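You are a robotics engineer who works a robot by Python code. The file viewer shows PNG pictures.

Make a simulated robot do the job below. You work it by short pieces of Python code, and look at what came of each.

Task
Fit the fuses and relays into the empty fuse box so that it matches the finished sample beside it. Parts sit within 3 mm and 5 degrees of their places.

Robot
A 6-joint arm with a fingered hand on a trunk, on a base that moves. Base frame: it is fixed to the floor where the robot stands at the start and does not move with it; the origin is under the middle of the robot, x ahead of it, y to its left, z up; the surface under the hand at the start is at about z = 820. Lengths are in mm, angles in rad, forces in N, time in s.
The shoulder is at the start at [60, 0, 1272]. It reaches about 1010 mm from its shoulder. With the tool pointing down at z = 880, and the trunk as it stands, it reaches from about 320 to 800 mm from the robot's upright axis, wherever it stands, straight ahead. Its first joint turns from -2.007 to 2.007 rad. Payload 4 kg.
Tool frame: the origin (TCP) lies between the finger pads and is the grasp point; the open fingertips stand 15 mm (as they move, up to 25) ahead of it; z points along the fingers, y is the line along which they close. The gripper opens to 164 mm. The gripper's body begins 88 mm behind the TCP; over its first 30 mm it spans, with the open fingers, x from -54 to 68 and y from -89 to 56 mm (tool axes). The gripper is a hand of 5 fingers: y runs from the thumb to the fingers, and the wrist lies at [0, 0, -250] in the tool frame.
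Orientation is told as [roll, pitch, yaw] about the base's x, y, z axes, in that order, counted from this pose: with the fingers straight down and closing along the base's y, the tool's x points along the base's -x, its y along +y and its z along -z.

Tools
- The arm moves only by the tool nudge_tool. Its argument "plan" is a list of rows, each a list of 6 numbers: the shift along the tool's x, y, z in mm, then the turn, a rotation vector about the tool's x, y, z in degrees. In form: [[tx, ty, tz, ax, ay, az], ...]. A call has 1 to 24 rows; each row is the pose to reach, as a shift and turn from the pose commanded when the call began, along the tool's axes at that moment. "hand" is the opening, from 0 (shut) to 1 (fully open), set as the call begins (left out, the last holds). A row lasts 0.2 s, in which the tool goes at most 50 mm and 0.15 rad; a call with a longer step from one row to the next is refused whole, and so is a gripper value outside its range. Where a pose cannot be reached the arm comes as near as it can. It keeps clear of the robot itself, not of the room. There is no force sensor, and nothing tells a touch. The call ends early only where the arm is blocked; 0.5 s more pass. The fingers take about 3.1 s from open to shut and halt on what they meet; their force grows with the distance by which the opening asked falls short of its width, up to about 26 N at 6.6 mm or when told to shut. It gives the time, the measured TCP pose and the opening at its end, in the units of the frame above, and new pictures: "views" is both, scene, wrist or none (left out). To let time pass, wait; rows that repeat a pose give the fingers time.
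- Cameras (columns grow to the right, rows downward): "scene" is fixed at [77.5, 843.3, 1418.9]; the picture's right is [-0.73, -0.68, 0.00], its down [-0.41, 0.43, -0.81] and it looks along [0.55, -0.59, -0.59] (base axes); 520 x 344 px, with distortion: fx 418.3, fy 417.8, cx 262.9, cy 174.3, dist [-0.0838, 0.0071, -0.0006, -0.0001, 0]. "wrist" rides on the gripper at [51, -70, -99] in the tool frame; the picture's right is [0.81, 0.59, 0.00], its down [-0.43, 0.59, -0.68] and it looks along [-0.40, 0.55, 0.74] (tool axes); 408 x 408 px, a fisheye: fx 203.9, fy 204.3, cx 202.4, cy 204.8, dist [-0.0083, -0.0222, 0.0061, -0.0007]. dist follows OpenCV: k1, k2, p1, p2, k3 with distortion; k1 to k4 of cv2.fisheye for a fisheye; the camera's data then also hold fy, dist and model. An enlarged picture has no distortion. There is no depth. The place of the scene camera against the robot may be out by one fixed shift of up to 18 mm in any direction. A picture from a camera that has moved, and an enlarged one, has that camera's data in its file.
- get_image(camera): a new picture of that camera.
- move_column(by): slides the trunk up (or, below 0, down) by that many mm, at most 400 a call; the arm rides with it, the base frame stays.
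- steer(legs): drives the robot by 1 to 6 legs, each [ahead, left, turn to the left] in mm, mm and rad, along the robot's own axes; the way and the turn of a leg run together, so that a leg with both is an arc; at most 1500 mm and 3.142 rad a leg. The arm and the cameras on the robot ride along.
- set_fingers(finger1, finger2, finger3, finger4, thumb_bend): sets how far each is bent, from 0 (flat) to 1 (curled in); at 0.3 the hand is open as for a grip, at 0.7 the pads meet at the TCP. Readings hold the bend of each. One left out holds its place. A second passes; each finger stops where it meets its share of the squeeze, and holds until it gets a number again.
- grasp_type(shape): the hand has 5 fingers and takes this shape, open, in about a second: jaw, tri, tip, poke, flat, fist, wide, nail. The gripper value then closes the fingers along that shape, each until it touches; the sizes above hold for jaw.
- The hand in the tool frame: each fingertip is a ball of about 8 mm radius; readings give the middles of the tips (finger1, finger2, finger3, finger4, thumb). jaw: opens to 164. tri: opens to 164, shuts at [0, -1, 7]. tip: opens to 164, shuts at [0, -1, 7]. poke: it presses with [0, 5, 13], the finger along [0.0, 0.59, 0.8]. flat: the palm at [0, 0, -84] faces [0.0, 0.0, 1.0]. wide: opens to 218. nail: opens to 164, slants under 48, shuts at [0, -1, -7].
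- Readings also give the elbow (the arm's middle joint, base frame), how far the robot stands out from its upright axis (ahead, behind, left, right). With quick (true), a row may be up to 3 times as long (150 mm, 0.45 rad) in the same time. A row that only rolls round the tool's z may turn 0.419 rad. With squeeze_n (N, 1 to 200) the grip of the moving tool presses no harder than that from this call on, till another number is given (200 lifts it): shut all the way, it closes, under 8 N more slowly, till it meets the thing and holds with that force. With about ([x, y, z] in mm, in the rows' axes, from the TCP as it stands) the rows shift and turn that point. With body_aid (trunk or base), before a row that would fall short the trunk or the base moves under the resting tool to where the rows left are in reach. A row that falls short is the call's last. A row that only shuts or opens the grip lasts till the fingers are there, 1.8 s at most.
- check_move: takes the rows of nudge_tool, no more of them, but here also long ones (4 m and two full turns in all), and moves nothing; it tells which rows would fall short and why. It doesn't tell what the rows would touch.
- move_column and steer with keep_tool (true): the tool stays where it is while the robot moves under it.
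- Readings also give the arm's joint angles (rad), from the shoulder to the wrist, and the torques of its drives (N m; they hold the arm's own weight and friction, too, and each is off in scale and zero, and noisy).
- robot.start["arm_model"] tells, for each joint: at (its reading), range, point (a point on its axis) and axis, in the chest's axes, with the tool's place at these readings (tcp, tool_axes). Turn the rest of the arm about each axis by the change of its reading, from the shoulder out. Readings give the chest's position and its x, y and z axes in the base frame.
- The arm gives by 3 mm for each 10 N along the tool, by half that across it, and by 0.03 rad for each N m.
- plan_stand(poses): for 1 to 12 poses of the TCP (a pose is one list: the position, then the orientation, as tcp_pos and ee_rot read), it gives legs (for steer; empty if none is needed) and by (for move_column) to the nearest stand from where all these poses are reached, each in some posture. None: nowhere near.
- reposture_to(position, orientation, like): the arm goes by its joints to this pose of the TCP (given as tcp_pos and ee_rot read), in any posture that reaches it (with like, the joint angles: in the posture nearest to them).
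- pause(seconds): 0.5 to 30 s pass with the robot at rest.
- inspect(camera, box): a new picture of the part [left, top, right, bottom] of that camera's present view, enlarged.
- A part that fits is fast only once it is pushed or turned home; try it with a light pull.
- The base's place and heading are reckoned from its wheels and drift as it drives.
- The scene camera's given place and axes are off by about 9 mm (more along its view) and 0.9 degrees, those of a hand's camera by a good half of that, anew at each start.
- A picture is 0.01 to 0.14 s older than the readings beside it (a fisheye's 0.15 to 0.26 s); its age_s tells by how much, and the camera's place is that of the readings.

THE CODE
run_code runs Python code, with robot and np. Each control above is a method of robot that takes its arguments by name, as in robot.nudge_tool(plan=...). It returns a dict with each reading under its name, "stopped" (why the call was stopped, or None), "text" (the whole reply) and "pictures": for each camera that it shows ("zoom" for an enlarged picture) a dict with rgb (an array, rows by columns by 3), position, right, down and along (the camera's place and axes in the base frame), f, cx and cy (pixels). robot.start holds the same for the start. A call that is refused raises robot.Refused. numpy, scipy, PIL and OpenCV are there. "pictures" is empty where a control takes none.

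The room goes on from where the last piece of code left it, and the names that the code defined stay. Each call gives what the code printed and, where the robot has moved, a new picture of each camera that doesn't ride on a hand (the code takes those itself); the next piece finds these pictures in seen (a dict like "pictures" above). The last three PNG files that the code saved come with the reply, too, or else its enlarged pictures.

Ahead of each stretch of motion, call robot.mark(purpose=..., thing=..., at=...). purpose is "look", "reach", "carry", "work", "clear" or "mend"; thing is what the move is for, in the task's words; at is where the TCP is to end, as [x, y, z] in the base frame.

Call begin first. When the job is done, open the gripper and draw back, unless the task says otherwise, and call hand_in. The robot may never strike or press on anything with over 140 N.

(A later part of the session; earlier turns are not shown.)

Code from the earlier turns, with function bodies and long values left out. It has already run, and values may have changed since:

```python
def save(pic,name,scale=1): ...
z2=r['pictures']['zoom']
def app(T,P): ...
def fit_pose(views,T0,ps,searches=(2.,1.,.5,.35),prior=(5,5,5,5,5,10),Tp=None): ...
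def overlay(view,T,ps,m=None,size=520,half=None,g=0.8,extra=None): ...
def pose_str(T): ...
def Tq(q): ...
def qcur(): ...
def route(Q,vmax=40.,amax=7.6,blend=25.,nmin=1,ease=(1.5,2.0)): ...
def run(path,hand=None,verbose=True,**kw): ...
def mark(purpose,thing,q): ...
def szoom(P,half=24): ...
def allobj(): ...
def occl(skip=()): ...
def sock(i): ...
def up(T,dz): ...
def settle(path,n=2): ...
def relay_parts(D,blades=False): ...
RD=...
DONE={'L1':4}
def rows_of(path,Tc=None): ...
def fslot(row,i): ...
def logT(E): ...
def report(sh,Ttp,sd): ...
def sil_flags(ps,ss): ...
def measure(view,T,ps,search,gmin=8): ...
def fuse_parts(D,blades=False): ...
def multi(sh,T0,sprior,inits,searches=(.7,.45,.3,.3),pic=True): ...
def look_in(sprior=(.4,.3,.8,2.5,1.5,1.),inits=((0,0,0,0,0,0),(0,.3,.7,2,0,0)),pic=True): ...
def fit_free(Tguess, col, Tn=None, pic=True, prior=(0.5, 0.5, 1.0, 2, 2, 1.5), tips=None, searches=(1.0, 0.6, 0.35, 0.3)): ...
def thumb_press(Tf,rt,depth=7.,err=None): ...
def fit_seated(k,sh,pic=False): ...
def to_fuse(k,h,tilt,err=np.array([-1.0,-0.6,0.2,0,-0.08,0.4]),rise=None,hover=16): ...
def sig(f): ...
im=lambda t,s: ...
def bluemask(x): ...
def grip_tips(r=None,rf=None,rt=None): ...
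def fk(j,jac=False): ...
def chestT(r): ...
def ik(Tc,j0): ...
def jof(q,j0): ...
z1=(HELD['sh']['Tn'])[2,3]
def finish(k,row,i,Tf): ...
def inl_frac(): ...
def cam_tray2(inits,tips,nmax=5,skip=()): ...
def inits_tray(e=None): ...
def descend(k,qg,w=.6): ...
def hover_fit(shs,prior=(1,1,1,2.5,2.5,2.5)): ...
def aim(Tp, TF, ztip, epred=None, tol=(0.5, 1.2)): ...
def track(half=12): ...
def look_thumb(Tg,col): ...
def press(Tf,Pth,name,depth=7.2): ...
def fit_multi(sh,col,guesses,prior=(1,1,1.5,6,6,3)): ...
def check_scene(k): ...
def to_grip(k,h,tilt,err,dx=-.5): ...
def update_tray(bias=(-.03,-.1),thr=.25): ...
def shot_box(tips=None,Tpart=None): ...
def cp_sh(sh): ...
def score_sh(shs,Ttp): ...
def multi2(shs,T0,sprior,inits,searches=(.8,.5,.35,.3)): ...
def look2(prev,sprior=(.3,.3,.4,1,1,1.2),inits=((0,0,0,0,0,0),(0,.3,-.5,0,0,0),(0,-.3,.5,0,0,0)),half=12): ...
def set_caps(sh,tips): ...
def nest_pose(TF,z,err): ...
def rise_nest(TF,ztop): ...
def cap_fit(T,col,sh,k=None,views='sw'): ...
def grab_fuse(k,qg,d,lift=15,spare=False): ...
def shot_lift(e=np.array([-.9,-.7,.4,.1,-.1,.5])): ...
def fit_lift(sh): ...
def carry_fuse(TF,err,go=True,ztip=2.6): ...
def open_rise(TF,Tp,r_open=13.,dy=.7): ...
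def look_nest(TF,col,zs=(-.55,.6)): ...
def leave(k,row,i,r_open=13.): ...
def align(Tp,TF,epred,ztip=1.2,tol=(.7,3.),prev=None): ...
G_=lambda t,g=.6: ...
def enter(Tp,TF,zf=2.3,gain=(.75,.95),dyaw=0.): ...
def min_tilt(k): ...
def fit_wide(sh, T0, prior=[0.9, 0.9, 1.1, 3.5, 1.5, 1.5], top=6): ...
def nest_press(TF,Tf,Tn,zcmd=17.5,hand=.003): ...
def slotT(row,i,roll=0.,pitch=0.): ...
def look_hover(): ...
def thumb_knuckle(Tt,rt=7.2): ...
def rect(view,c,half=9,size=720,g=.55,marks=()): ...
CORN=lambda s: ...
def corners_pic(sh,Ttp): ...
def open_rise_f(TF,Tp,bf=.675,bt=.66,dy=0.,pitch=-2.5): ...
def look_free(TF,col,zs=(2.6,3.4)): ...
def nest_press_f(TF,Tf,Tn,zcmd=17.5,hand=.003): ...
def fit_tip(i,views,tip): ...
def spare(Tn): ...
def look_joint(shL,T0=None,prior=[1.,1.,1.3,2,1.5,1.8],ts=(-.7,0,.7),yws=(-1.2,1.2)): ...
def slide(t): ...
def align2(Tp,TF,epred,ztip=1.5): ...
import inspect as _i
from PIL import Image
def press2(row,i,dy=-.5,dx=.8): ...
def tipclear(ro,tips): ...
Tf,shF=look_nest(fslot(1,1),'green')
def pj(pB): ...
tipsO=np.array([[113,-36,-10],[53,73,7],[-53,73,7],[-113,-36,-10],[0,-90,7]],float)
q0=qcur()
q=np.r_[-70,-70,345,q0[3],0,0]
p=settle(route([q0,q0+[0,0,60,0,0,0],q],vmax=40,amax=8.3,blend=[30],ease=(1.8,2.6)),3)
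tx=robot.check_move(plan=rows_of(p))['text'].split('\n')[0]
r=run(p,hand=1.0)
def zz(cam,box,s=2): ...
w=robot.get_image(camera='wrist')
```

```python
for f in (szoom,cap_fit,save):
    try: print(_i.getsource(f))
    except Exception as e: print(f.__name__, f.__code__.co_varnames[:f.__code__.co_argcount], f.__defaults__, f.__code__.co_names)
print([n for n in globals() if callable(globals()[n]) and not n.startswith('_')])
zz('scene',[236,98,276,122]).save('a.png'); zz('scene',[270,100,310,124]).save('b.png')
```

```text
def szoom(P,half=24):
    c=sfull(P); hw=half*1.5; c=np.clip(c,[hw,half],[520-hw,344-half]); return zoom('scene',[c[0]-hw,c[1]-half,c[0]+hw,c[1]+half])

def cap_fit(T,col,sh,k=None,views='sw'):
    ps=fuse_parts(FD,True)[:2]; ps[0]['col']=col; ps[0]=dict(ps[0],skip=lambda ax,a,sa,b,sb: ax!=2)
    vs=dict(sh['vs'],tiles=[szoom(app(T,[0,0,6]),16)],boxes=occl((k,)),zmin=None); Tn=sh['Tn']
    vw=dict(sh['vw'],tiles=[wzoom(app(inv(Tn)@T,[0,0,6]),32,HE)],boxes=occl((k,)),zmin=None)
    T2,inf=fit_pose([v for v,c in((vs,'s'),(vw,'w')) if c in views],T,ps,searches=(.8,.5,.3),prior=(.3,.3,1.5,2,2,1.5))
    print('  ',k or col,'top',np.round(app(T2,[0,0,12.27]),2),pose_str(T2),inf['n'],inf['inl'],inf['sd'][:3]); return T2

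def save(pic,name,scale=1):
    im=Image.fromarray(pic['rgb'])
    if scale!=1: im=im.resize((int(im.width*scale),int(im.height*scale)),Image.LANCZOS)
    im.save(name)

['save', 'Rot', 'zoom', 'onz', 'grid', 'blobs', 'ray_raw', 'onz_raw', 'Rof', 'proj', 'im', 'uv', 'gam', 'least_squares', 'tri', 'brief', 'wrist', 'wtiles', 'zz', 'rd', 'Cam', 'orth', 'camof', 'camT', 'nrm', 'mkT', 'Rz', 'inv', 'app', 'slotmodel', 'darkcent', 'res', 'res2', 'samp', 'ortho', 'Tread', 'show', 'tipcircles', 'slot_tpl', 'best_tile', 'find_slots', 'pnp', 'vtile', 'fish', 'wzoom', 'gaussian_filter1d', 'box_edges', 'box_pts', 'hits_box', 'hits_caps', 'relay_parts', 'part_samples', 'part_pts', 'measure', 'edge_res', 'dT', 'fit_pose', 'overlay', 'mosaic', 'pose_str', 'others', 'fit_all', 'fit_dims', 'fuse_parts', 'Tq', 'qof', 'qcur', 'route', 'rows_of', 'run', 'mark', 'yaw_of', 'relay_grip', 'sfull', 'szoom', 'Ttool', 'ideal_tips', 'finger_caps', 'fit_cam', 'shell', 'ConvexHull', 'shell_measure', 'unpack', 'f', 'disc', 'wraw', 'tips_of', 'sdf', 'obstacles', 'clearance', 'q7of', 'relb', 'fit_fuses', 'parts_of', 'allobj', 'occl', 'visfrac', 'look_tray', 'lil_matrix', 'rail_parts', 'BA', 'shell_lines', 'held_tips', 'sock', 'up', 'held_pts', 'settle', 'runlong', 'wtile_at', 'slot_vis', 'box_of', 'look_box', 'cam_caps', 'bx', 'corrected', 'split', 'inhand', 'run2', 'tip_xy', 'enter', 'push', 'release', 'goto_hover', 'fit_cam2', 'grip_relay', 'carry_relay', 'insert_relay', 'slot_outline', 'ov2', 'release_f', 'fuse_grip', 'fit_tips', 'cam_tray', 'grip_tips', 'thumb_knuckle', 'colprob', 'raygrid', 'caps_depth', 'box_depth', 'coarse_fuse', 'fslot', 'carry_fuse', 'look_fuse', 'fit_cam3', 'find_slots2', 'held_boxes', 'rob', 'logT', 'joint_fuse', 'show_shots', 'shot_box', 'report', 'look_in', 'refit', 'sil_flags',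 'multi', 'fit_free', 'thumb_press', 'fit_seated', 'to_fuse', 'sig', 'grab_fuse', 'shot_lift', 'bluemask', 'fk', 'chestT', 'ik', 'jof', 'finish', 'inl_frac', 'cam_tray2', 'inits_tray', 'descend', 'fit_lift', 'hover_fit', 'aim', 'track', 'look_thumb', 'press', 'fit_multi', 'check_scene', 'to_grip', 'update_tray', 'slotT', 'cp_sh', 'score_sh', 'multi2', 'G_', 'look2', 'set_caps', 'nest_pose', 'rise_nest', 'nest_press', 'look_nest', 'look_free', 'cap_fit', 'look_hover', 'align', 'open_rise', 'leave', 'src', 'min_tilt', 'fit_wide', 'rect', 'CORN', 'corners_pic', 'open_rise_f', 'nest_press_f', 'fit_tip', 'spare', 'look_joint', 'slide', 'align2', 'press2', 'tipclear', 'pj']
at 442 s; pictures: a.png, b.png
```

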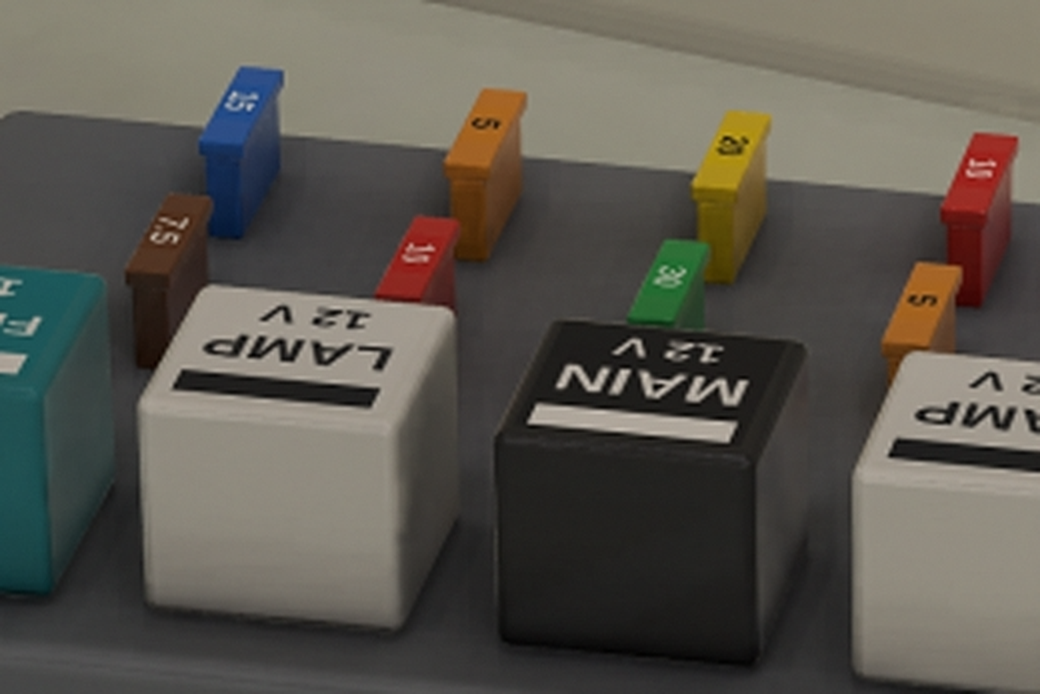

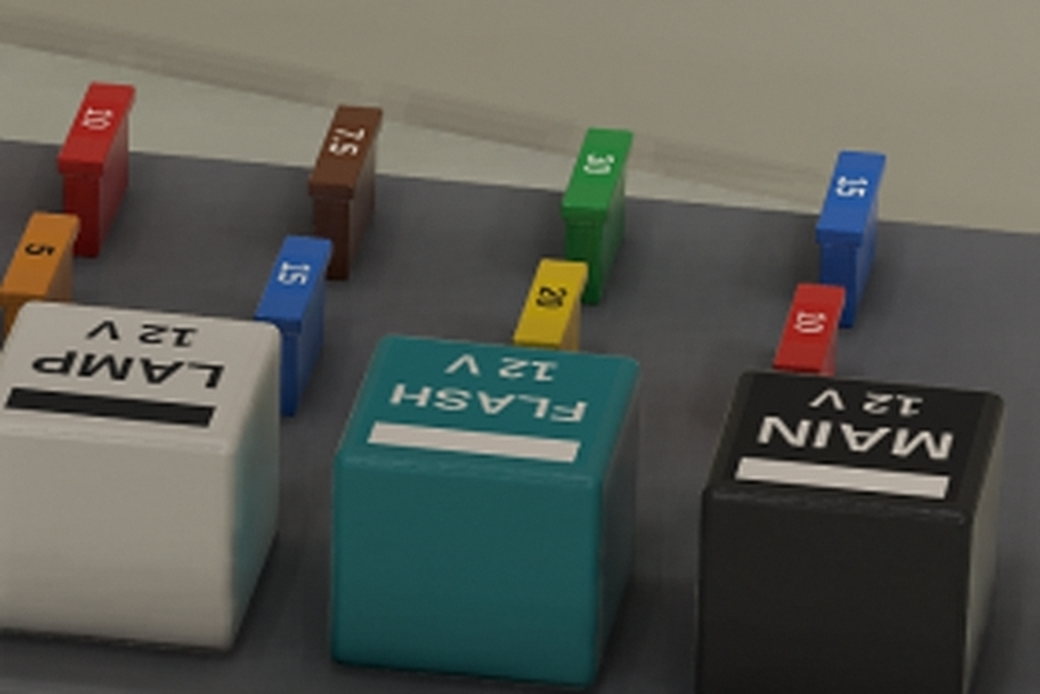

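```python
print(shF['vs'].keys())
shE=dict(shF); shE['vs']=dict(shF['vs'],caps=[])
for k,v in DONE.items():
    if isinstance(v,tuple):
        try: cap_fit(up(fslot(*v),-.52),k[:-1],shE,k,views='s')
        except Exception as e: print(k,'err',e)
```

```text
dict_keys(['cam', 'tiles', 'boxes', 'zmin', 'caps'])
   red1 top [-47.84  83.96  11.8 ] p=[-47.91  84.1   -0.47] yaw=-0.08 pitch=0.34 roll=0.63 [141] [140] [0.16 0.24 0.34]
   blue3 top [-80.12  83.89  11.59] p=[-80.18  84.    -0.67] yaw=-0.14 pitch=0.27 roll=0.52 [135] [134] [0.15 0.25 0.35]
   yellow2 top [-47.99  55.91  11.73] p=[-48.06  56.02  -0.54] yaw=-0.11 pitch=0.30 roll=0.51 [141] [141] [0.16 0.25 0.33]
   green1 top [-47.87 -28.07  11.92] p=[-47.93 -27.98  -0.35] yaw=-0.04 pitch=0.31 roll=0.43 [133] [133] [0.14 0.26 0.29]
   orange2 top [-48.06  -0.15  11.67] p=[-48.1   -0.03  -0.6 ] yaw=-0.02 pitch=0.20 roll=0.54 [140] [140] [0.14 0.25 0.3 ]
   red2 top [-47.94 -56.04  11.69] p=[-48.   -56.01  -0.58] yaw=-0.30 pitch=0.26 roll=0.12 [137] [137] [0.13 0.26 0.28]
   brown2 top [-47.82 -83.95  11.88] p=[-47.87 -83.95  -0.39] yaw=-0.05 pitch=0.25 roll=-0.01 [135] [135] [0.13 0.26 0.27]
   blue2 top [-47.74  27.89  11.63] p=[-47.89  28.07  -0.64] yaw=-0.33 pitch=0.69 roll=0.85 [131] [131] [0.15 0.25 0.31]
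   blue1 top [-79.98 -84.03  11.69] p=[-80.01 -84.05  -0.58] yaw=-0.21 pitch=0.13 roll=-0.08 [113] [113] [0.11 0.27 0.28]
   orange1 top [-80.22 -56.08  11.65] p=[-80.21 -56.11  -0.62] yaw=-0.09 pitch=-0.05 roll=-0.13 [135] [134] [0.12 0.26 0.29]
   yellow1 top [-80.11 -28.1   11.65] p=[-80.15 -28.09  -0.62] yaw=-0.05 pitch=0.16 roll=0.04 [135] [135] [0.12 0.26 0.3 ]
   red3 top [-80.11  -0.17  11.61] p=[-80.17  -0.06  -0.66] yaw=-0.10 pitch=0.25 roll=0.50 [134] [134] [0.13 0.26 0.31]
   brown1 top [-79.77  27.94  11.77] p=[-79.82  28.12  -0.5 ] yaw=-0.20 pitch=0.22 roll=0.82 [133] [133] [0.13 0.26 0.32]
   green2 top [-80.    55.8   11.49] p=[-80.09  56.03  -0.78] yaw=-0.43 pitch=0.44 roll=1.03 [135] [135] [0.14 0.25 0.33]
at 442 s; pictures: 2441_zoom.png, 2442_zoom.png, 2443_zoom.png
```

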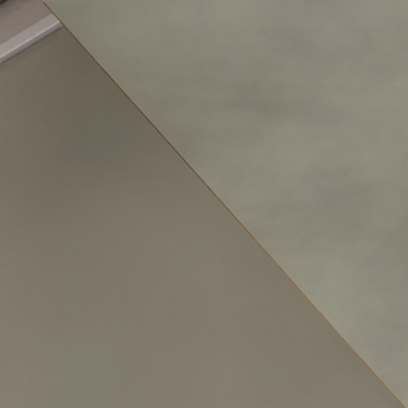

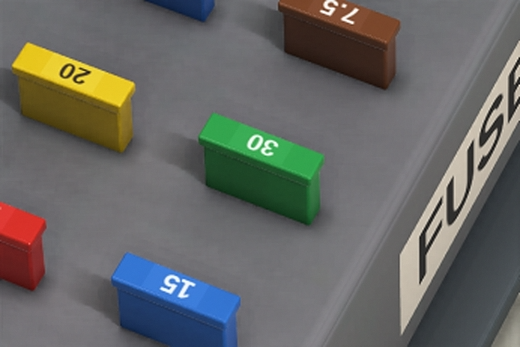

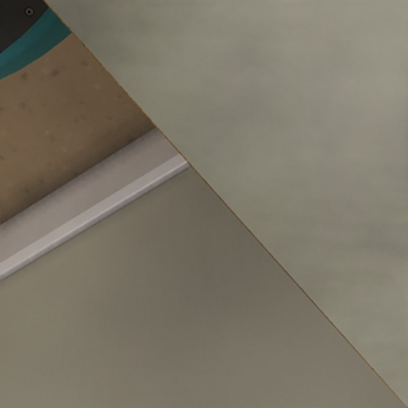

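```python
A=allobj(); ims=[]
for k,v in DONE.items():
    if not isinstance(v,tuple):
        T=A[k]; ps=relay_parts(RD)[:1]
        vs=dict(shE['vs'],tiles=[szoom(app(T,[0,0,12]),22)],boxes=occl((k,)),zmin=None)
        T2,inf=fit_pose([vs],T,ps,searches=(1.2,.7,.4),prior=(.4,.4,1.5,2,2,1.5))
        print(k,v,pose_str(sock(v)),'->',pose_str(T2),inf['n'],inf['inl'])
        ims.append(overlay(vs,T,ps,size=400))
Image.fromarray(np.vstack([np.hstack(ims[:3]),np.hstack(ims[3:])])).save('a.png')
```

```text
L1 4 p=[  0. -57.   0.] yaw=0.00 pitch=0.00 roll=0.00 -> p=[  0.45 -57.74  -0.96] yaw=0.15 pitch=-0.14 roll=-0.06 [83] [76]
L2 2 p=[ 0. 19.  0.] yaw=0.00 pitch=0.00 roll=0.00 -> p=[ 0.13 18.6  -0.53] yaw=0.24 pitch=-0.01 roll=-0.05 [85] [81]
F1 5 p=[  0. -95.   0.] yaw=0.00 pitch=0.00 roll=0.00 -> p=[ -0.06 -94.78  -0.  ] yaw=0.31 pitch=0.02 roll=0.00 [82] [79]
M2 0 p=[ 0. 95.  0.] yaw=0.00 pitch=0.00 roll=0.00 -> p=[-0.03 95.3  -0.15] yaw=0.58 pitch=0.17 roll=1.34 [106] [84]
F2 1 p=[ 0. 57.  0.] yaw=0.00 pitch=0.00 roll=0.00 -> p=[-0.15 57.26  0.08] yaw=-0.06 pitch=-0.04 roll=0.38 [87] [81]
M1 3 p=[  0. -19.   0.] yaw=0.00 pitch=0.00 roll=0.00 -> p=[  0.22 -19.17  -0.7 ] yaw=0.29 pitch=0.19 roll=0.34 [84] [79]
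at 442 s; pictures: a.png
```

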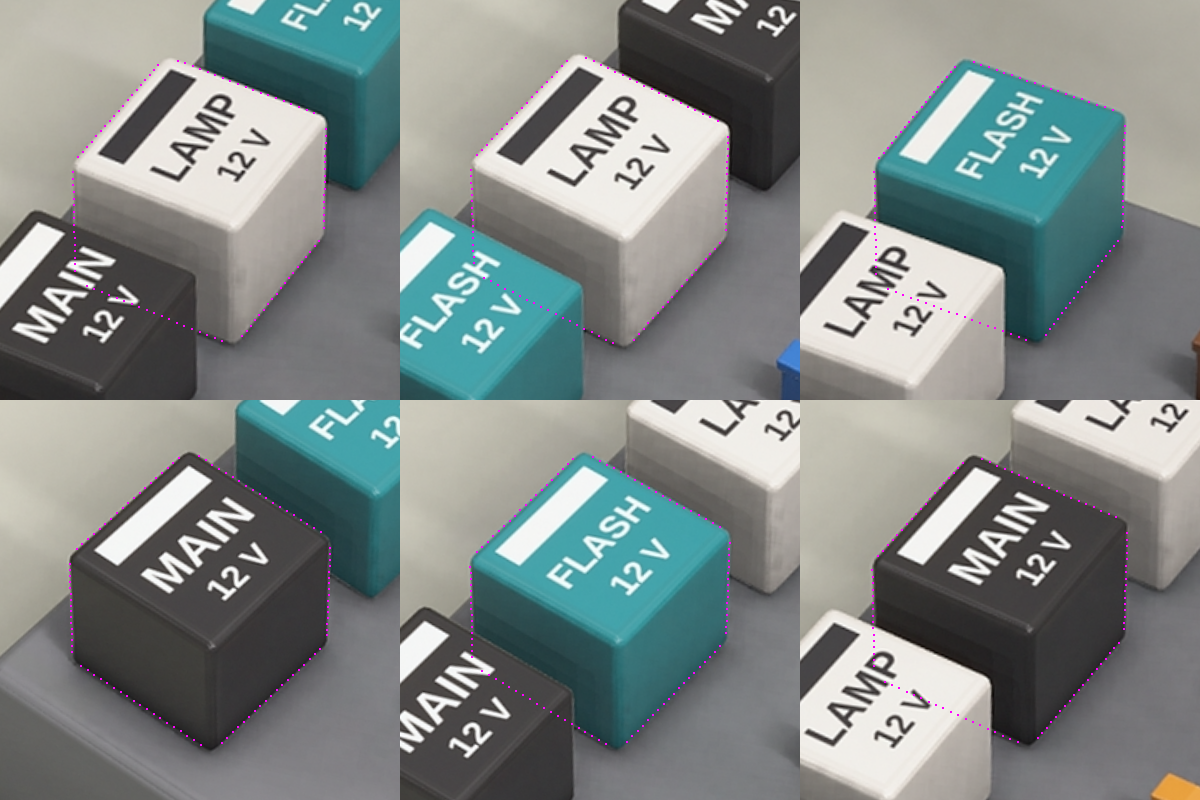

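Request:
hand_in()

```text
Handed in.
```

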